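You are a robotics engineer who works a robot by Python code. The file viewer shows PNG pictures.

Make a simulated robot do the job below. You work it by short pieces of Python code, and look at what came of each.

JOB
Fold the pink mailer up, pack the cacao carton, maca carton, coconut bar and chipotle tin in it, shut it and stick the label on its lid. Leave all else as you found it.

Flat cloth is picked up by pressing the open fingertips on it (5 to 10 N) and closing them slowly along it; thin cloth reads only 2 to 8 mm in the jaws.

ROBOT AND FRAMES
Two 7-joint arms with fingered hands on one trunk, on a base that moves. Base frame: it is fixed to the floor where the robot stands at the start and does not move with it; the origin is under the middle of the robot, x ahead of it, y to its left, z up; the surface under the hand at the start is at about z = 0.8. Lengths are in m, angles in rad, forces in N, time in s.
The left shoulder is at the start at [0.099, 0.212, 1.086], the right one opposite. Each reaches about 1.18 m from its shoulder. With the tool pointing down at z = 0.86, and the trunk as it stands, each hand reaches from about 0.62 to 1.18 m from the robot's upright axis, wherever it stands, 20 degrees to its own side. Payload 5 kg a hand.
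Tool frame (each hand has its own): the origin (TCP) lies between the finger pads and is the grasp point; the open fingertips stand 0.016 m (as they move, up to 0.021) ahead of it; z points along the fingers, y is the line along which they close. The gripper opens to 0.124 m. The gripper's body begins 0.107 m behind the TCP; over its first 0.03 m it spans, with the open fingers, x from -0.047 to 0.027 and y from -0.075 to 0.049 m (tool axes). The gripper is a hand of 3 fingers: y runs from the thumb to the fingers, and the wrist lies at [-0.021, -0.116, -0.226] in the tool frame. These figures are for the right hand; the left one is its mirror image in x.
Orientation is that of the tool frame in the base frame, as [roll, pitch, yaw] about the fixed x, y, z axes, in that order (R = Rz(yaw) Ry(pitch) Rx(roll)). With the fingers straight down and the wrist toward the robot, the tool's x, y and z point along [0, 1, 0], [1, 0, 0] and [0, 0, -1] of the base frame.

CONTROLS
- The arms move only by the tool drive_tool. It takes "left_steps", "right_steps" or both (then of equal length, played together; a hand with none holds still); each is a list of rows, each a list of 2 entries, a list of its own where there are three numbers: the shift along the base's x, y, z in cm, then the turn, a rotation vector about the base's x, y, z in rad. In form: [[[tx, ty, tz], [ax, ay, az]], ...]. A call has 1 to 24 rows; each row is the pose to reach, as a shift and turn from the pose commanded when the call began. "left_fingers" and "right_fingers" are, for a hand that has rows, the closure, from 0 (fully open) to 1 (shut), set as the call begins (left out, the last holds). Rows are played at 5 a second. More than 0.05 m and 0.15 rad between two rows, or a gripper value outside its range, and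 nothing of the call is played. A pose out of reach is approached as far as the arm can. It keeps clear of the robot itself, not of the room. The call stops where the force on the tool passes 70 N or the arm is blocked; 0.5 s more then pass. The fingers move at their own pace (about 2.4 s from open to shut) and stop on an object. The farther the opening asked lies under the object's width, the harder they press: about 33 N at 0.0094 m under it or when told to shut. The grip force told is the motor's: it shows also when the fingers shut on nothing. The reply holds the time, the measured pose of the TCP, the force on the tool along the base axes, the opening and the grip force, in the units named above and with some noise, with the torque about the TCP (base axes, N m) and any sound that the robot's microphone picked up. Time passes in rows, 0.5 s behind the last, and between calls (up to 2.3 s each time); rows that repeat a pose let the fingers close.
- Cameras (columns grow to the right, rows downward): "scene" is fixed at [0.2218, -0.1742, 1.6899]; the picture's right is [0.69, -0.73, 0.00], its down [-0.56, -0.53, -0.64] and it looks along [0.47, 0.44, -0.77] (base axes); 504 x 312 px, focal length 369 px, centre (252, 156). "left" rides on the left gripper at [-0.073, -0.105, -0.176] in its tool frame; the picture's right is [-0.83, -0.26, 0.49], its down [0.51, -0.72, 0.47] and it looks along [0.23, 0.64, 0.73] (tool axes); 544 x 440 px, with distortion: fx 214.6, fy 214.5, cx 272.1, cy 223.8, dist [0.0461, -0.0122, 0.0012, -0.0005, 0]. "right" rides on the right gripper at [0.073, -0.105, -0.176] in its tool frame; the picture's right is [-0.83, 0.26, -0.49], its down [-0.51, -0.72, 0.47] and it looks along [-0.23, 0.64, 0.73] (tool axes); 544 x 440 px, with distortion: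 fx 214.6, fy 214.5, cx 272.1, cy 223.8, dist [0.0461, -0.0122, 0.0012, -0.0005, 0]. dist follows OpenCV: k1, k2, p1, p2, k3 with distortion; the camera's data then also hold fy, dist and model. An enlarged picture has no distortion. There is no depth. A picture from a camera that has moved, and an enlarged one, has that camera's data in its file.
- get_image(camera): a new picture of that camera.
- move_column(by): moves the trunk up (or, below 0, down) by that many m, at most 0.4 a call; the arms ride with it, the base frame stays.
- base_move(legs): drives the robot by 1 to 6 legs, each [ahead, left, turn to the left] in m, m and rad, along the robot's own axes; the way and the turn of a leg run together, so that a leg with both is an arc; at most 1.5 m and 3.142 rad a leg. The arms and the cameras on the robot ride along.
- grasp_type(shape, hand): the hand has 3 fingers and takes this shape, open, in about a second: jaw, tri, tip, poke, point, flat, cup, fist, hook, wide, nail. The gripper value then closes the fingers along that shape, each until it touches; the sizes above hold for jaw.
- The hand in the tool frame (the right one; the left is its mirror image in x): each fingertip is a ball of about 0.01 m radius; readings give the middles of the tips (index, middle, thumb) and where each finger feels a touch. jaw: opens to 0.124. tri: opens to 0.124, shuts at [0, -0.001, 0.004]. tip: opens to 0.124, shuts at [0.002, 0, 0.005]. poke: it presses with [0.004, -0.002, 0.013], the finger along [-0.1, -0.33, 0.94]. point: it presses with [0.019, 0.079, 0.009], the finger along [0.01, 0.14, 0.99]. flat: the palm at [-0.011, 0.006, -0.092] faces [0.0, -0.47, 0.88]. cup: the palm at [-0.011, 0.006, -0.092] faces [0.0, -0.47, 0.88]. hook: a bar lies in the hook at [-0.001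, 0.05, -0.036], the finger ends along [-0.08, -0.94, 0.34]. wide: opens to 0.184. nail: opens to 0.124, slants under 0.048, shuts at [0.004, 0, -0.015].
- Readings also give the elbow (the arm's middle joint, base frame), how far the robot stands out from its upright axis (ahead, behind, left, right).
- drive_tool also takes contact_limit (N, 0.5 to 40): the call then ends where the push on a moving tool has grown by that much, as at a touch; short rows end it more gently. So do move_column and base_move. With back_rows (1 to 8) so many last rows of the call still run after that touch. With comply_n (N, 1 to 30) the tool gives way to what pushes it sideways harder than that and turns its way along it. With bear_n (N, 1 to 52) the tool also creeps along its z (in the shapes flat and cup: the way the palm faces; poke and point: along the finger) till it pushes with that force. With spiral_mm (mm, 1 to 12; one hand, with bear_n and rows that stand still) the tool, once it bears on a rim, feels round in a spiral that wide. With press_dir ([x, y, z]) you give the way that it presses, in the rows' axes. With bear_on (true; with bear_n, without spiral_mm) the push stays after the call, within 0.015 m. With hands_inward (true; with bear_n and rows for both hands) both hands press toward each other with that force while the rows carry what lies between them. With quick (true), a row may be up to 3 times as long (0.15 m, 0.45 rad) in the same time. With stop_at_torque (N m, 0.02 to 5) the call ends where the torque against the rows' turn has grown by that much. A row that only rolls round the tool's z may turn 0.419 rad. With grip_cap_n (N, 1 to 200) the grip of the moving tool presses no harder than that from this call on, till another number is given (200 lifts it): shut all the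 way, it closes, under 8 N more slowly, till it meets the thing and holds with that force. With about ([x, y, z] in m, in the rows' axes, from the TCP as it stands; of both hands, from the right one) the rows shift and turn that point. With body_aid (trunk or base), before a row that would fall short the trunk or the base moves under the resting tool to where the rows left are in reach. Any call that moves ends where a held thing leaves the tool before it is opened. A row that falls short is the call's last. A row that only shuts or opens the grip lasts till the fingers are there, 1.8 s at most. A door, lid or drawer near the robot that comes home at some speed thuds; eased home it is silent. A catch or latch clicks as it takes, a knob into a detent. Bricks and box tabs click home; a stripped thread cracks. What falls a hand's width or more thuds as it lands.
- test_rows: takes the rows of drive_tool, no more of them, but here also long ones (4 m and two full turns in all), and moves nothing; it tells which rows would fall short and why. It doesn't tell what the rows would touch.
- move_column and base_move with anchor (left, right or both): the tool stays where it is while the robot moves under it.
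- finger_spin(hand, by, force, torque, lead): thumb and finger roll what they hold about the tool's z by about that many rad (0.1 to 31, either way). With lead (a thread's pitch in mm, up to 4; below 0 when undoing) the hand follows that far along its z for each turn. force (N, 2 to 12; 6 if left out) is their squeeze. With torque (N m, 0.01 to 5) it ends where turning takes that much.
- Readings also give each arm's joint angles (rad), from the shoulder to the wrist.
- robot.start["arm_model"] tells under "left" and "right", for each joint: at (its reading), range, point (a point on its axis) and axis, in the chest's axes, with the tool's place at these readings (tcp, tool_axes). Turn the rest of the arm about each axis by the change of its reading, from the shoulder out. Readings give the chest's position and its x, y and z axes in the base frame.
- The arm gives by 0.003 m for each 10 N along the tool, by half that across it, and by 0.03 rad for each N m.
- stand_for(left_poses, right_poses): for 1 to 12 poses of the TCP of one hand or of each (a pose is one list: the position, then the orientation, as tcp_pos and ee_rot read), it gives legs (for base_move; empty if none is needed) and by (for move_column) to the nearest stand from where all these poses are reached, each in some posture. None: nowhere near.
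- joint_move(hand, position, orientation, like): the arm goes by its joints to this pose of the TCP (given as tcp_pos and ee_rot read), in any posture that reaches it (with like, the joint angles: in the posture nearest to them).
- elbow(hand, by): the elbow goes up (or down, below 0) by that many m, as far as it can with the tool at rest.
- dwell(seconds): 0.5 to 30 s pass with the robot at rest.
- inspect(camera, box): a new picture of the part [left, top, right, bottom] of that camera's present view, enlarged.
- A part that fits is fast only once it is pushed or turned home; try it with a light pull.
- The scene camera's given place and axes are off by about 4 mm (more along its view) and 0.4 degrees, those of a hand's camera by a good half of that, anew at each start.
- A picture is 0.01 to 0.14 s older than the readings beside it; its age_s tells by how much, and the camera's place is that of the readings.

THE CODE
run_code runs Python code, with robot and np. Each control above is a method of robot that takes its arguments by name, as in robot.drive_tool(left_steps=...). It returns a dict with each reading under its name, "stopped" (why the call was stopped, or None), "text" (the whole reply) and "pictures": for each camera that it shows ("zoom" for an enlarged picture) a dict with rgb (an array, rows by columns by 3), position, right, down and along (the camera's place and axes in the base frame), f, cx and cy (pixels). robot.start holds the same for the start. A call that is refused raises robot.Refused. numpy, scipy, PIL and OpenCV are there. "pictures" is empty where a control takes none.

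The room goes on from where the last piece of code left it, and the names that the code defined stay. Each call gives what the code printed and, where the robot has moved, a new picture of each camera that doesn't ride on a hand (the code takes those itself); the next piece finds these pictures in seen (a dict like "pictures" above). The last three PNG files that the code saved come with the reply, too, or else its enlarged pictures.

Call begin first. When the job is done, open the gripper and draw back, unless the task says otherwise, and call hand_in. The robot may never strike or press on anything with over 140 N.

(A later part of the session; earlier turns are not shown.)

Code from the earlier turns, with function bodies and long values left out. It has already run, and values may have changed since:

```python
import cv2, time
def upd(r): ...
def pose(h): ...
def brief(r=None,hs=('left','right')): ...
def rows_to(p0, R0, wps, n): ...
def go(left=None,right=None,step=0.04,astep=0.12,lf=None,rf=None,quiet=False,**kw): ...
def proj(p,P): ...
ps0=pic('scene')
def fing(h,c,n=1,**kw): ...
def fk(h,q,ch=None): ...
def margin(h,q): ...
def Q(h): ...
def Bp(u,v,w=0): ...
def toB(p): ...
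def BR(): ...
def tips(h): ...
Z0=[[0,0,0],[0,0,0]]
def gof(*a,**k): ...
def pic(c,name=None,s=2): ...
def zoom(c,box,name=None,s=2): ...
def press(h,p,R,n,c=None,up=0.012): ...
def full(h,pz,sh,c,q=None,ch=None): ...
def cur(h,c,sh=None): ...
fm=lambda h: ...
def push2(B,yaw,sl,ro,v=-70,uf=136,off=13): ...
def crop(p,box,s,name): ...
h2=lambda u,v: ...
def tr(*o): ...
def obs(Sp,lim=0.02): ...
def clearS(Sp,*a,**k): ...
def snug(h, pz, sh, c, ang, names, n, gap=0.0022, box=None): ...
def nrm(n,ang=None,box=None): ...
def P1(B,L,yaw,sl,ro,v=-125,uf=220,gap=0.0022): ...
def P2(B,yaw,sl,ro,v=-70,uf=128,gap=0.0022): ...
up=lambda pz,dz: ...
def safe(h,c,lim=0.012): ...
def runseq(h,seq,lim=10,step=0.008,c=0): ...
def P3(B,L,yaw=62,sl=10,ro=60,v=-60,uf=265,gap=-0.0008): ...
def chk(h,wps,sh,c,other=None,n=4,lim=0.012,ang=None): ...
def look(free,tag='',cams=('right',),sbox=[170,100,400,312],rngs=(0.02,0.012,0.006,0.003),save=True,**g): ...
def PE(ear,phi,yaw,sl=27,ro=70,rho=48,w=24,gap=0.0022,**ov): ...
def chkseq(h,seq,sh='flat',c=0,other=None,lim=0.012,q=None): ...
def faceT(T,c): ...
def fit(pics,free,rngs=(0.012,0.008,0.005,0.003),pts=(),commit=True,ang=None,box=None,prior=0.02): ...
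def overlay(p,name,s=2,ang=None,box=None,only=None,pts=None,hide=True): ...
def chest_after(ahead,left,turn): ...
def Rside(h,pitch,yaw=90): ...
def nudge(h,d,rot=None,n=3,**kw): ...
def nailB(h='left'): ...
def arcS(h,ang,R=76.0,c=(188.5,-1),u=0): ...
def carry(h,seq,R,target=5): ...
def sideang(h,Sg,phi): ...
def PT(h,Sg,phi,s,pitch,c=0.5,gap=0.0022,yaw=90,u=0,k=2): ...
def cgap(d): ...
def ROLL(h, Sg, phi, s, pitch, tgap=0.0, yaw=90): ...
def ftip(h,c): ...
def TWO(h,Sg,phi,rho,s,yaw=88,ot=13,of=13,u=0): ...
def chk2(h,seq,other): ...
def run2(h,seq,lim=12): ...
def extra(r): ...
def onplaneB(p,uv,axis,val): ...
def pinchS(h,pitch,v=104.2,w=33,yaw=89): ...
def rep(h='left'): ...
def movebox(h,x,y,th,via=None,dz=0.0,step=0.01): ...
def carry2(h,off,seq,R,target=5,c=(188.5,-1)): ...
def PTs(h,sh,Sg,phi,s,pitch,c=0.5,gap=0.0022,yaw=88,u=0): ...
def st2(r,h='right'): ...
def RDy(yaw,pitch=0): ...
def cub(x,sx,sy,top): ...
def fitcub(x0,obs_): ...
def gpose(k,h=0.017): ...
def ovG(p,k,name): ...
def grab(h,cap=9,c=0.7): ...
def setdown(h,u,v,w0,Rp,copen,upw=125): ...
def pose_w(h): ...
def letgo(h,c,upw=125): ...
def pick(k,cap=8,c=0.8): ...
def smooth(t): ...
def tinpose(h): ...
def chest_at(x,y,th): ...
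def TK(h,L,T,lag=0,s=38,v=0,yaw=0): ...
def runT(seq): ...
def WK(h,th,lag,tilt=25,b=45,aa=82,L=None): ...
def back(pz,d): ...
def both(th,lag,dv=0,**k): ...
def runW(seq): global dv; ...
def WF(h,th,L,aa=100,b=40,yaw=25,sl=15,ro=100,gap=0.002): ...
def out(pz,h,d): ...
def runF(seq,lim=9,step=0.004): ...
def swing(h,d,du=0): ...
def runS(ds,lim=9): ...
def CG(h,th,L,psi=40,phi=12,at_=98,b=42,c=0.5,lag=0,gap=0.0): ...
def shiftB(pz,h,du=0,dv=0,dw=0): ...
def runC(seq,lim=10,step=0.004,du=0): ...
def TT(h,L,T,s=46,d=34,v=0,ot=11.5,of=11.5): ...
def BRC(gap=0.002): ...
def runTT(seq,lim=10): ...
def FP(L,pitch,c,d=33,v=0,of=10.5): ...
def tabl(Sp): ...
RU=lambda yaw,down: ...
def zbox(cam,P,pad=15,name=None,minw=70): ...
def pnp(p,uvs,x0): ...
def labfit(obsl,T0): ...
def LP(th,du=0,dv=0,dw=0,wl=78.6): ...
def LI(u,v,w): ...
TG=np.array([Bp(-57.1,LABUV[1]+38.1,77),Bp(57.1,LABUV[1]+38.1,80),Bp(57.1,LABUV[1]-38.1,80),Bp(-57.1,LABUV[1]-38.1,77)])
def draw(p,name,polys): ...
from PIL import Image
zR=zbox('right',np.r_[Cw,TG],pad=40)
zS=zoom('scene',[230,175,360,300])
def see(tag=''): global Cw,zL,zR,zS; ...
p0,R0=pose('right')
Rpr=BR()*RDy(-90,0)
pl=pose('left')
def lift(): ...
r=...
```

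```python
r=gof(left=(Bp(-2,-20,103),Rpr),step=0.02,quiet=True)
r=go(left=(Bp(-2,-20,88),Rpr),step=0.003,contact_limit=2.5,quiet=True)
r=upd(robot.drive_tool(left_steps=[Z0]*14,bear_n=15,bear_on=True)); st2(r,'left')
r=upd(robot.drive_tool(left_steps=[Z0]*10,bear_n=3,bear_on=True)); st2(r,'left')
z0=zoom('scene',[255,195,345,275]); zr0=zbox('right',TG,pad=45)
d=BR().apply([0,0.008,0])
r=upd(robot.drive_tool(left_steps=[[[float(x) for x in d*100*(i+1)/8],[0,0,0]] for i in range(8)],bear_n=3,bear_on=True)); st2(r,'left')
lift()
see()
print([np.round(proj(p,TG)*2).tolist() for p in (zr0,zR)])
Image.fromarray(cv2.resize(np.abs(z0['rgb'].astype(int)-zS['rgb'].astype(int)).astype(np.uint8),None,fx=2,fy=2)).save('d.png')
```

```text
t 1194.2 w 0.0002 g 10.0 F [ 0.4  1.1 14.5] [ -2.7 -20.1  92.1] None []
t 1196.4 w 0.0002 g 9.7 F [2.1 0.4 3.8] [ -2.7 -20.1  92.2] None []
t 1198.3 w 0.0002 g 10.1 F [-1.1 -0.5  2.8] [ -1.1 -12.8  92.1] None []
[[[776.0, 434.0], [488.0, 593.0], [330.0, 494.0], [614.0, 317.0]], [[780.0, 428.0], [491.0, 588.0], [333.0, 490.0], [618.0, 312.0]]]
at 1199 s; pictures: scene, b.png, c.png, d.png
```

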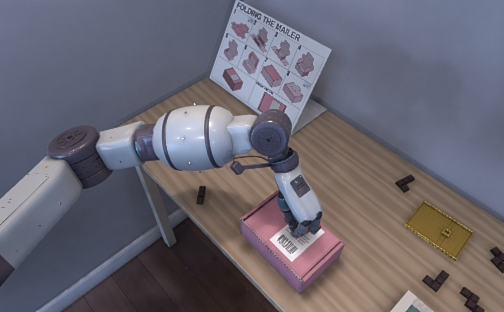

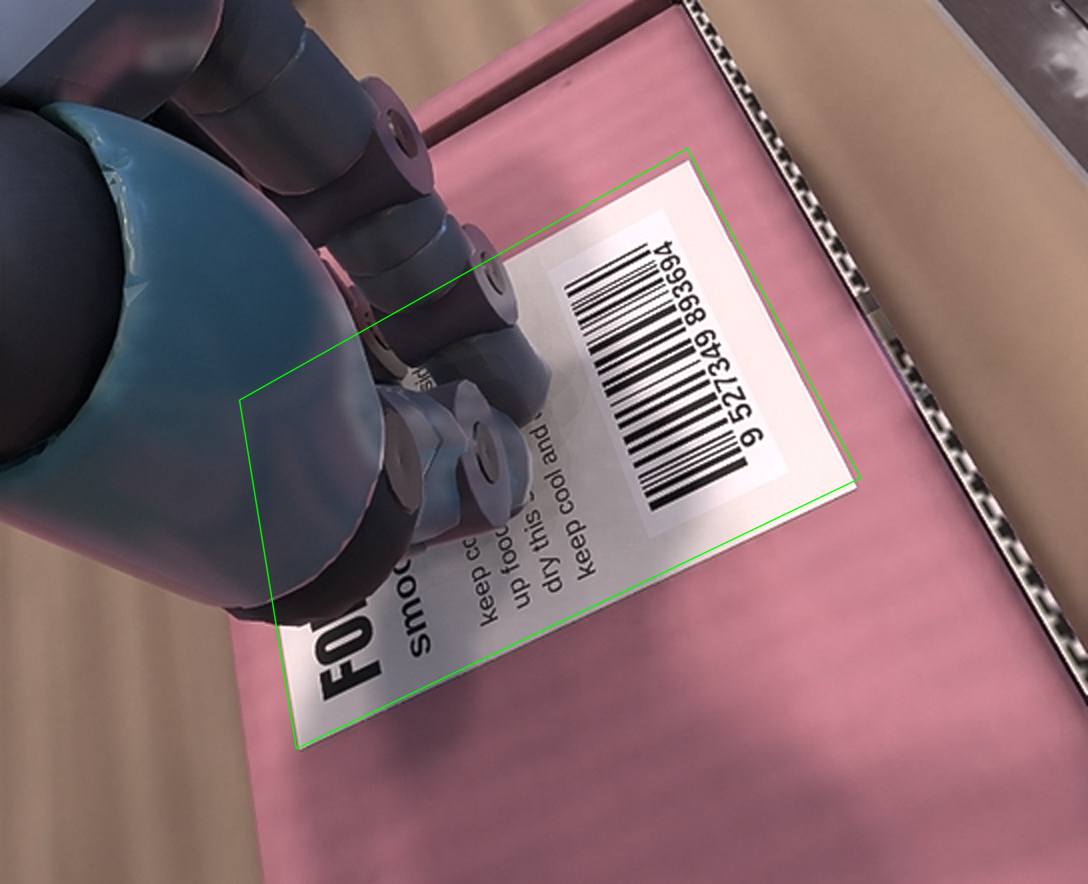

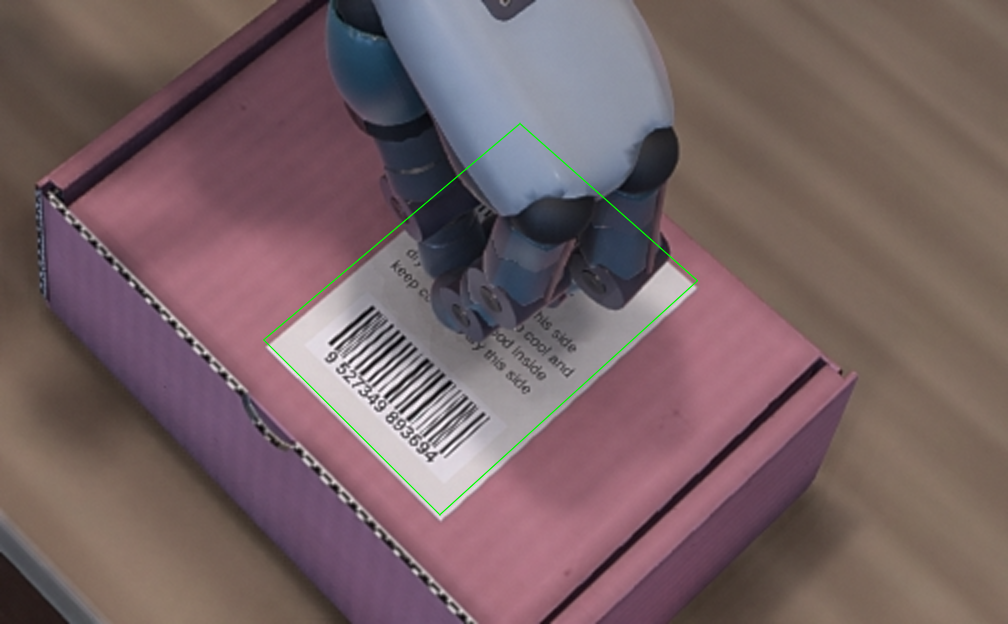

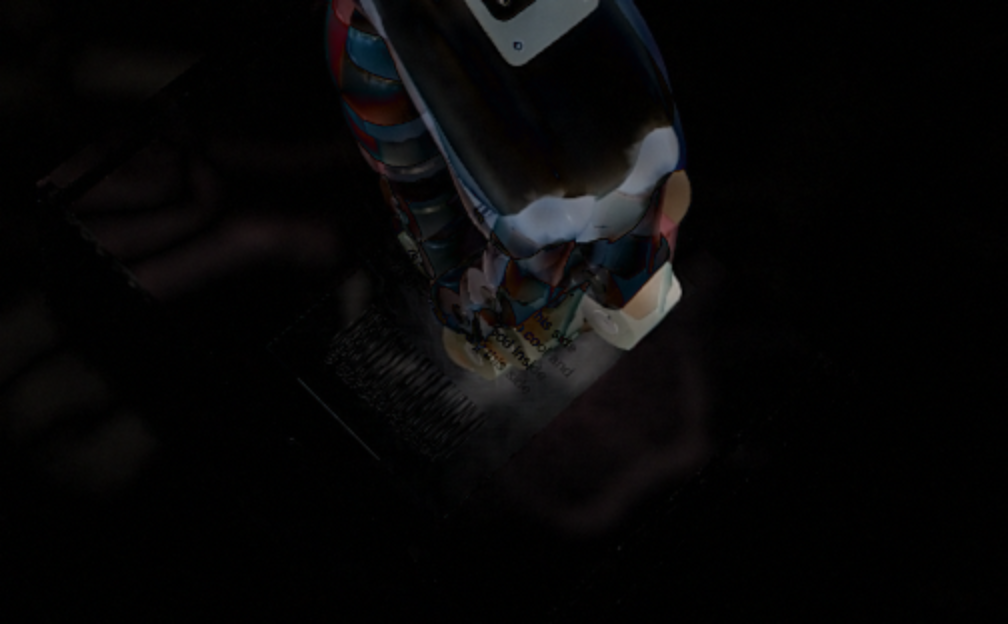

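```python
pl=pose('left')
W=[(pl[0]+[0,0,0.12],pl[1]),(np.array([0.50,0.24,1.08]),RDy(-55,15))]
q=Q('left'); prev=pl
for w in W:
    for pz in rows_to(*prev,[w],[3]):
        Sp,q=full('left',pz,'jaw',0.0,q); print(pz[0].round(2),clearS(Sp,None,cur('right',0.0),lim=0.03),'m%.2f'%margin('left',q),fk('left',q)[2][3].round(2))
    prev=w
r=gof(left=W[0],step=0.03,quiet=True)
r=go(left=W[1],right=(np.array([0.42,-0.36,1.08]),RU(0,20)),lf=0.0,rf=0.0,grip_cap_n=200,step=0.03,quiet=True); brief(r,['left','right'])
r=upd(robot.dwell(seconds=8)); print(extra(r),r['left_grip_width'],r['right_grip_width'])
p1=pic('scene')
a=cv2.resize(ps0['rgb'],None,fx=2,fy=2,interpolation=cv2.INTER_CUBIC); b=cv2.resize(p1['rgb'],None,fx=2,fy=2,interpolation=cv2.INTER_CUBIC)
Image.fromarray(np.r_[a,b]).save('a.png')
Image.fromarray(((a.astype(int)+b)//2).astype(np.uint8)).save('b.png')
z=zoom('scene',[230,175,360,300],'c.png')
```

```text
[0.6  0.05 0.95] hands iT-mT 244  #  m0.65 [0.35 0.48 1.06]
[0.6  0.05 0.99] hands iT-mT 244  #  m0.61 [0.36 0.48 1.08]
[0.6  0.05 1.03] hands m0-tT 243  #  m0.57 [0.36 0.47 1.1 ]
[0.57 0.11 1.04] hands iT-tT 294  #  m0.72 [0.31 0.56 1.09]
[0.53 0.18 1.06] hands iT-tT 352  #  m0.62 [0.23 0.64 1.09]
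[0.5  0.24 1.08] hands iT-tT 418  #  m0.46 [0.15 0.7  1.1 ]
t 1203.0 stopped: None
  left [0.499, 0.2412, 1.0796] [2.881, 0.005, 0.608] F [0.4, -0.3, 0.8] w 0.1163 g 0.0
  right [0.4187, -0.3596, 1.0799] [-1.918, 0.0, -1.575] F [-0.3, 0.1, -0.7] w 0.1157 g 0.2
   * left joints allow a turn about the tool's z of: [2.967, -2.793]
   * right joints allow a turn about the tool's z of: [2.094, -1.047]
[] 0.1163 0.1157
at 1212 s; pictures: scene, a.png, b.png, c.png
```

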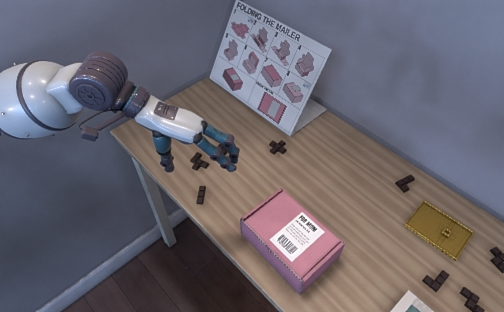

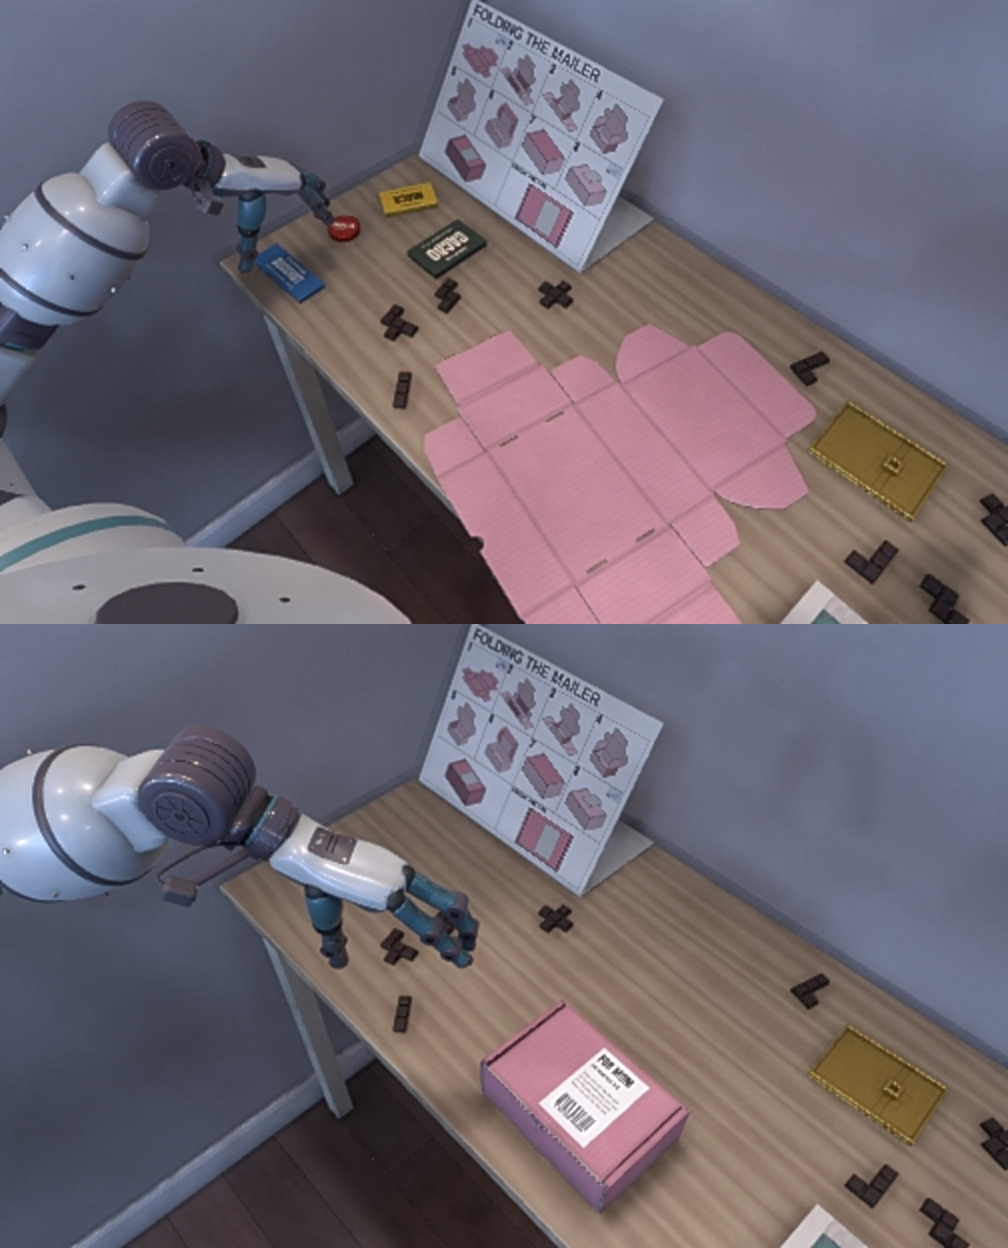

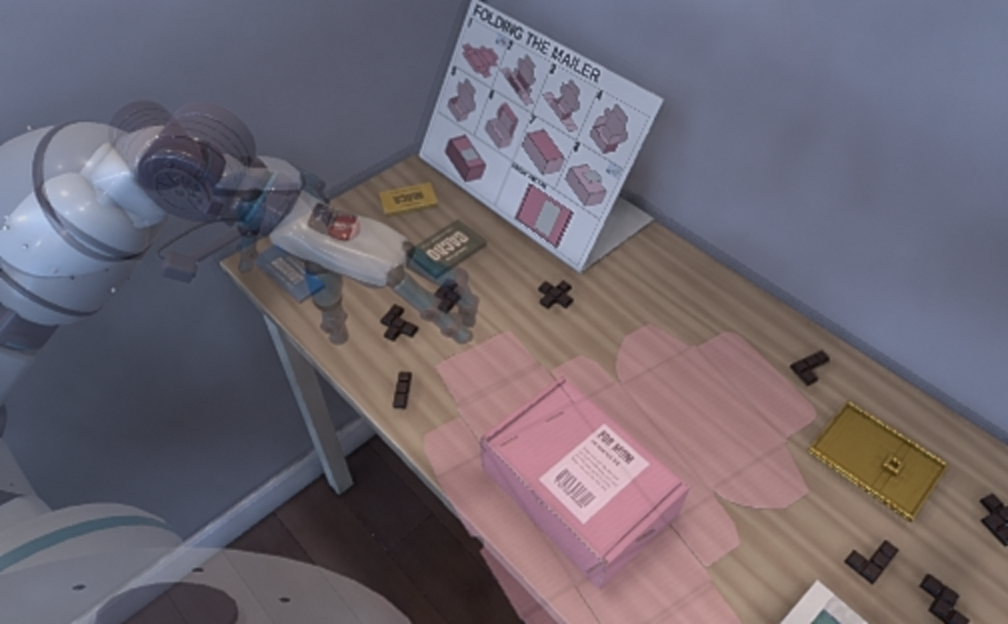

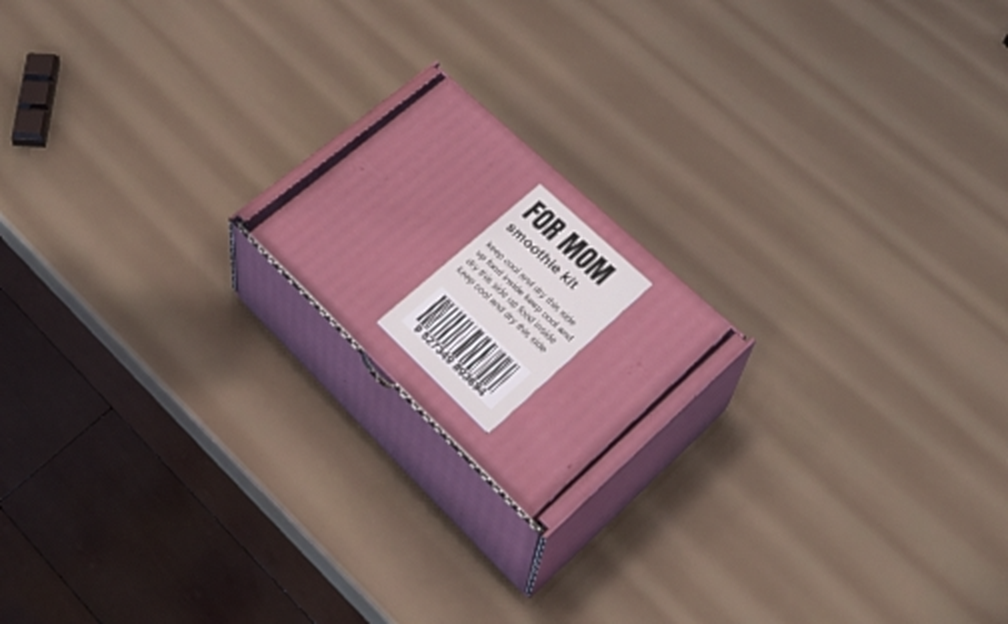

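Request:
hand_in()

```text
Handed in.
```

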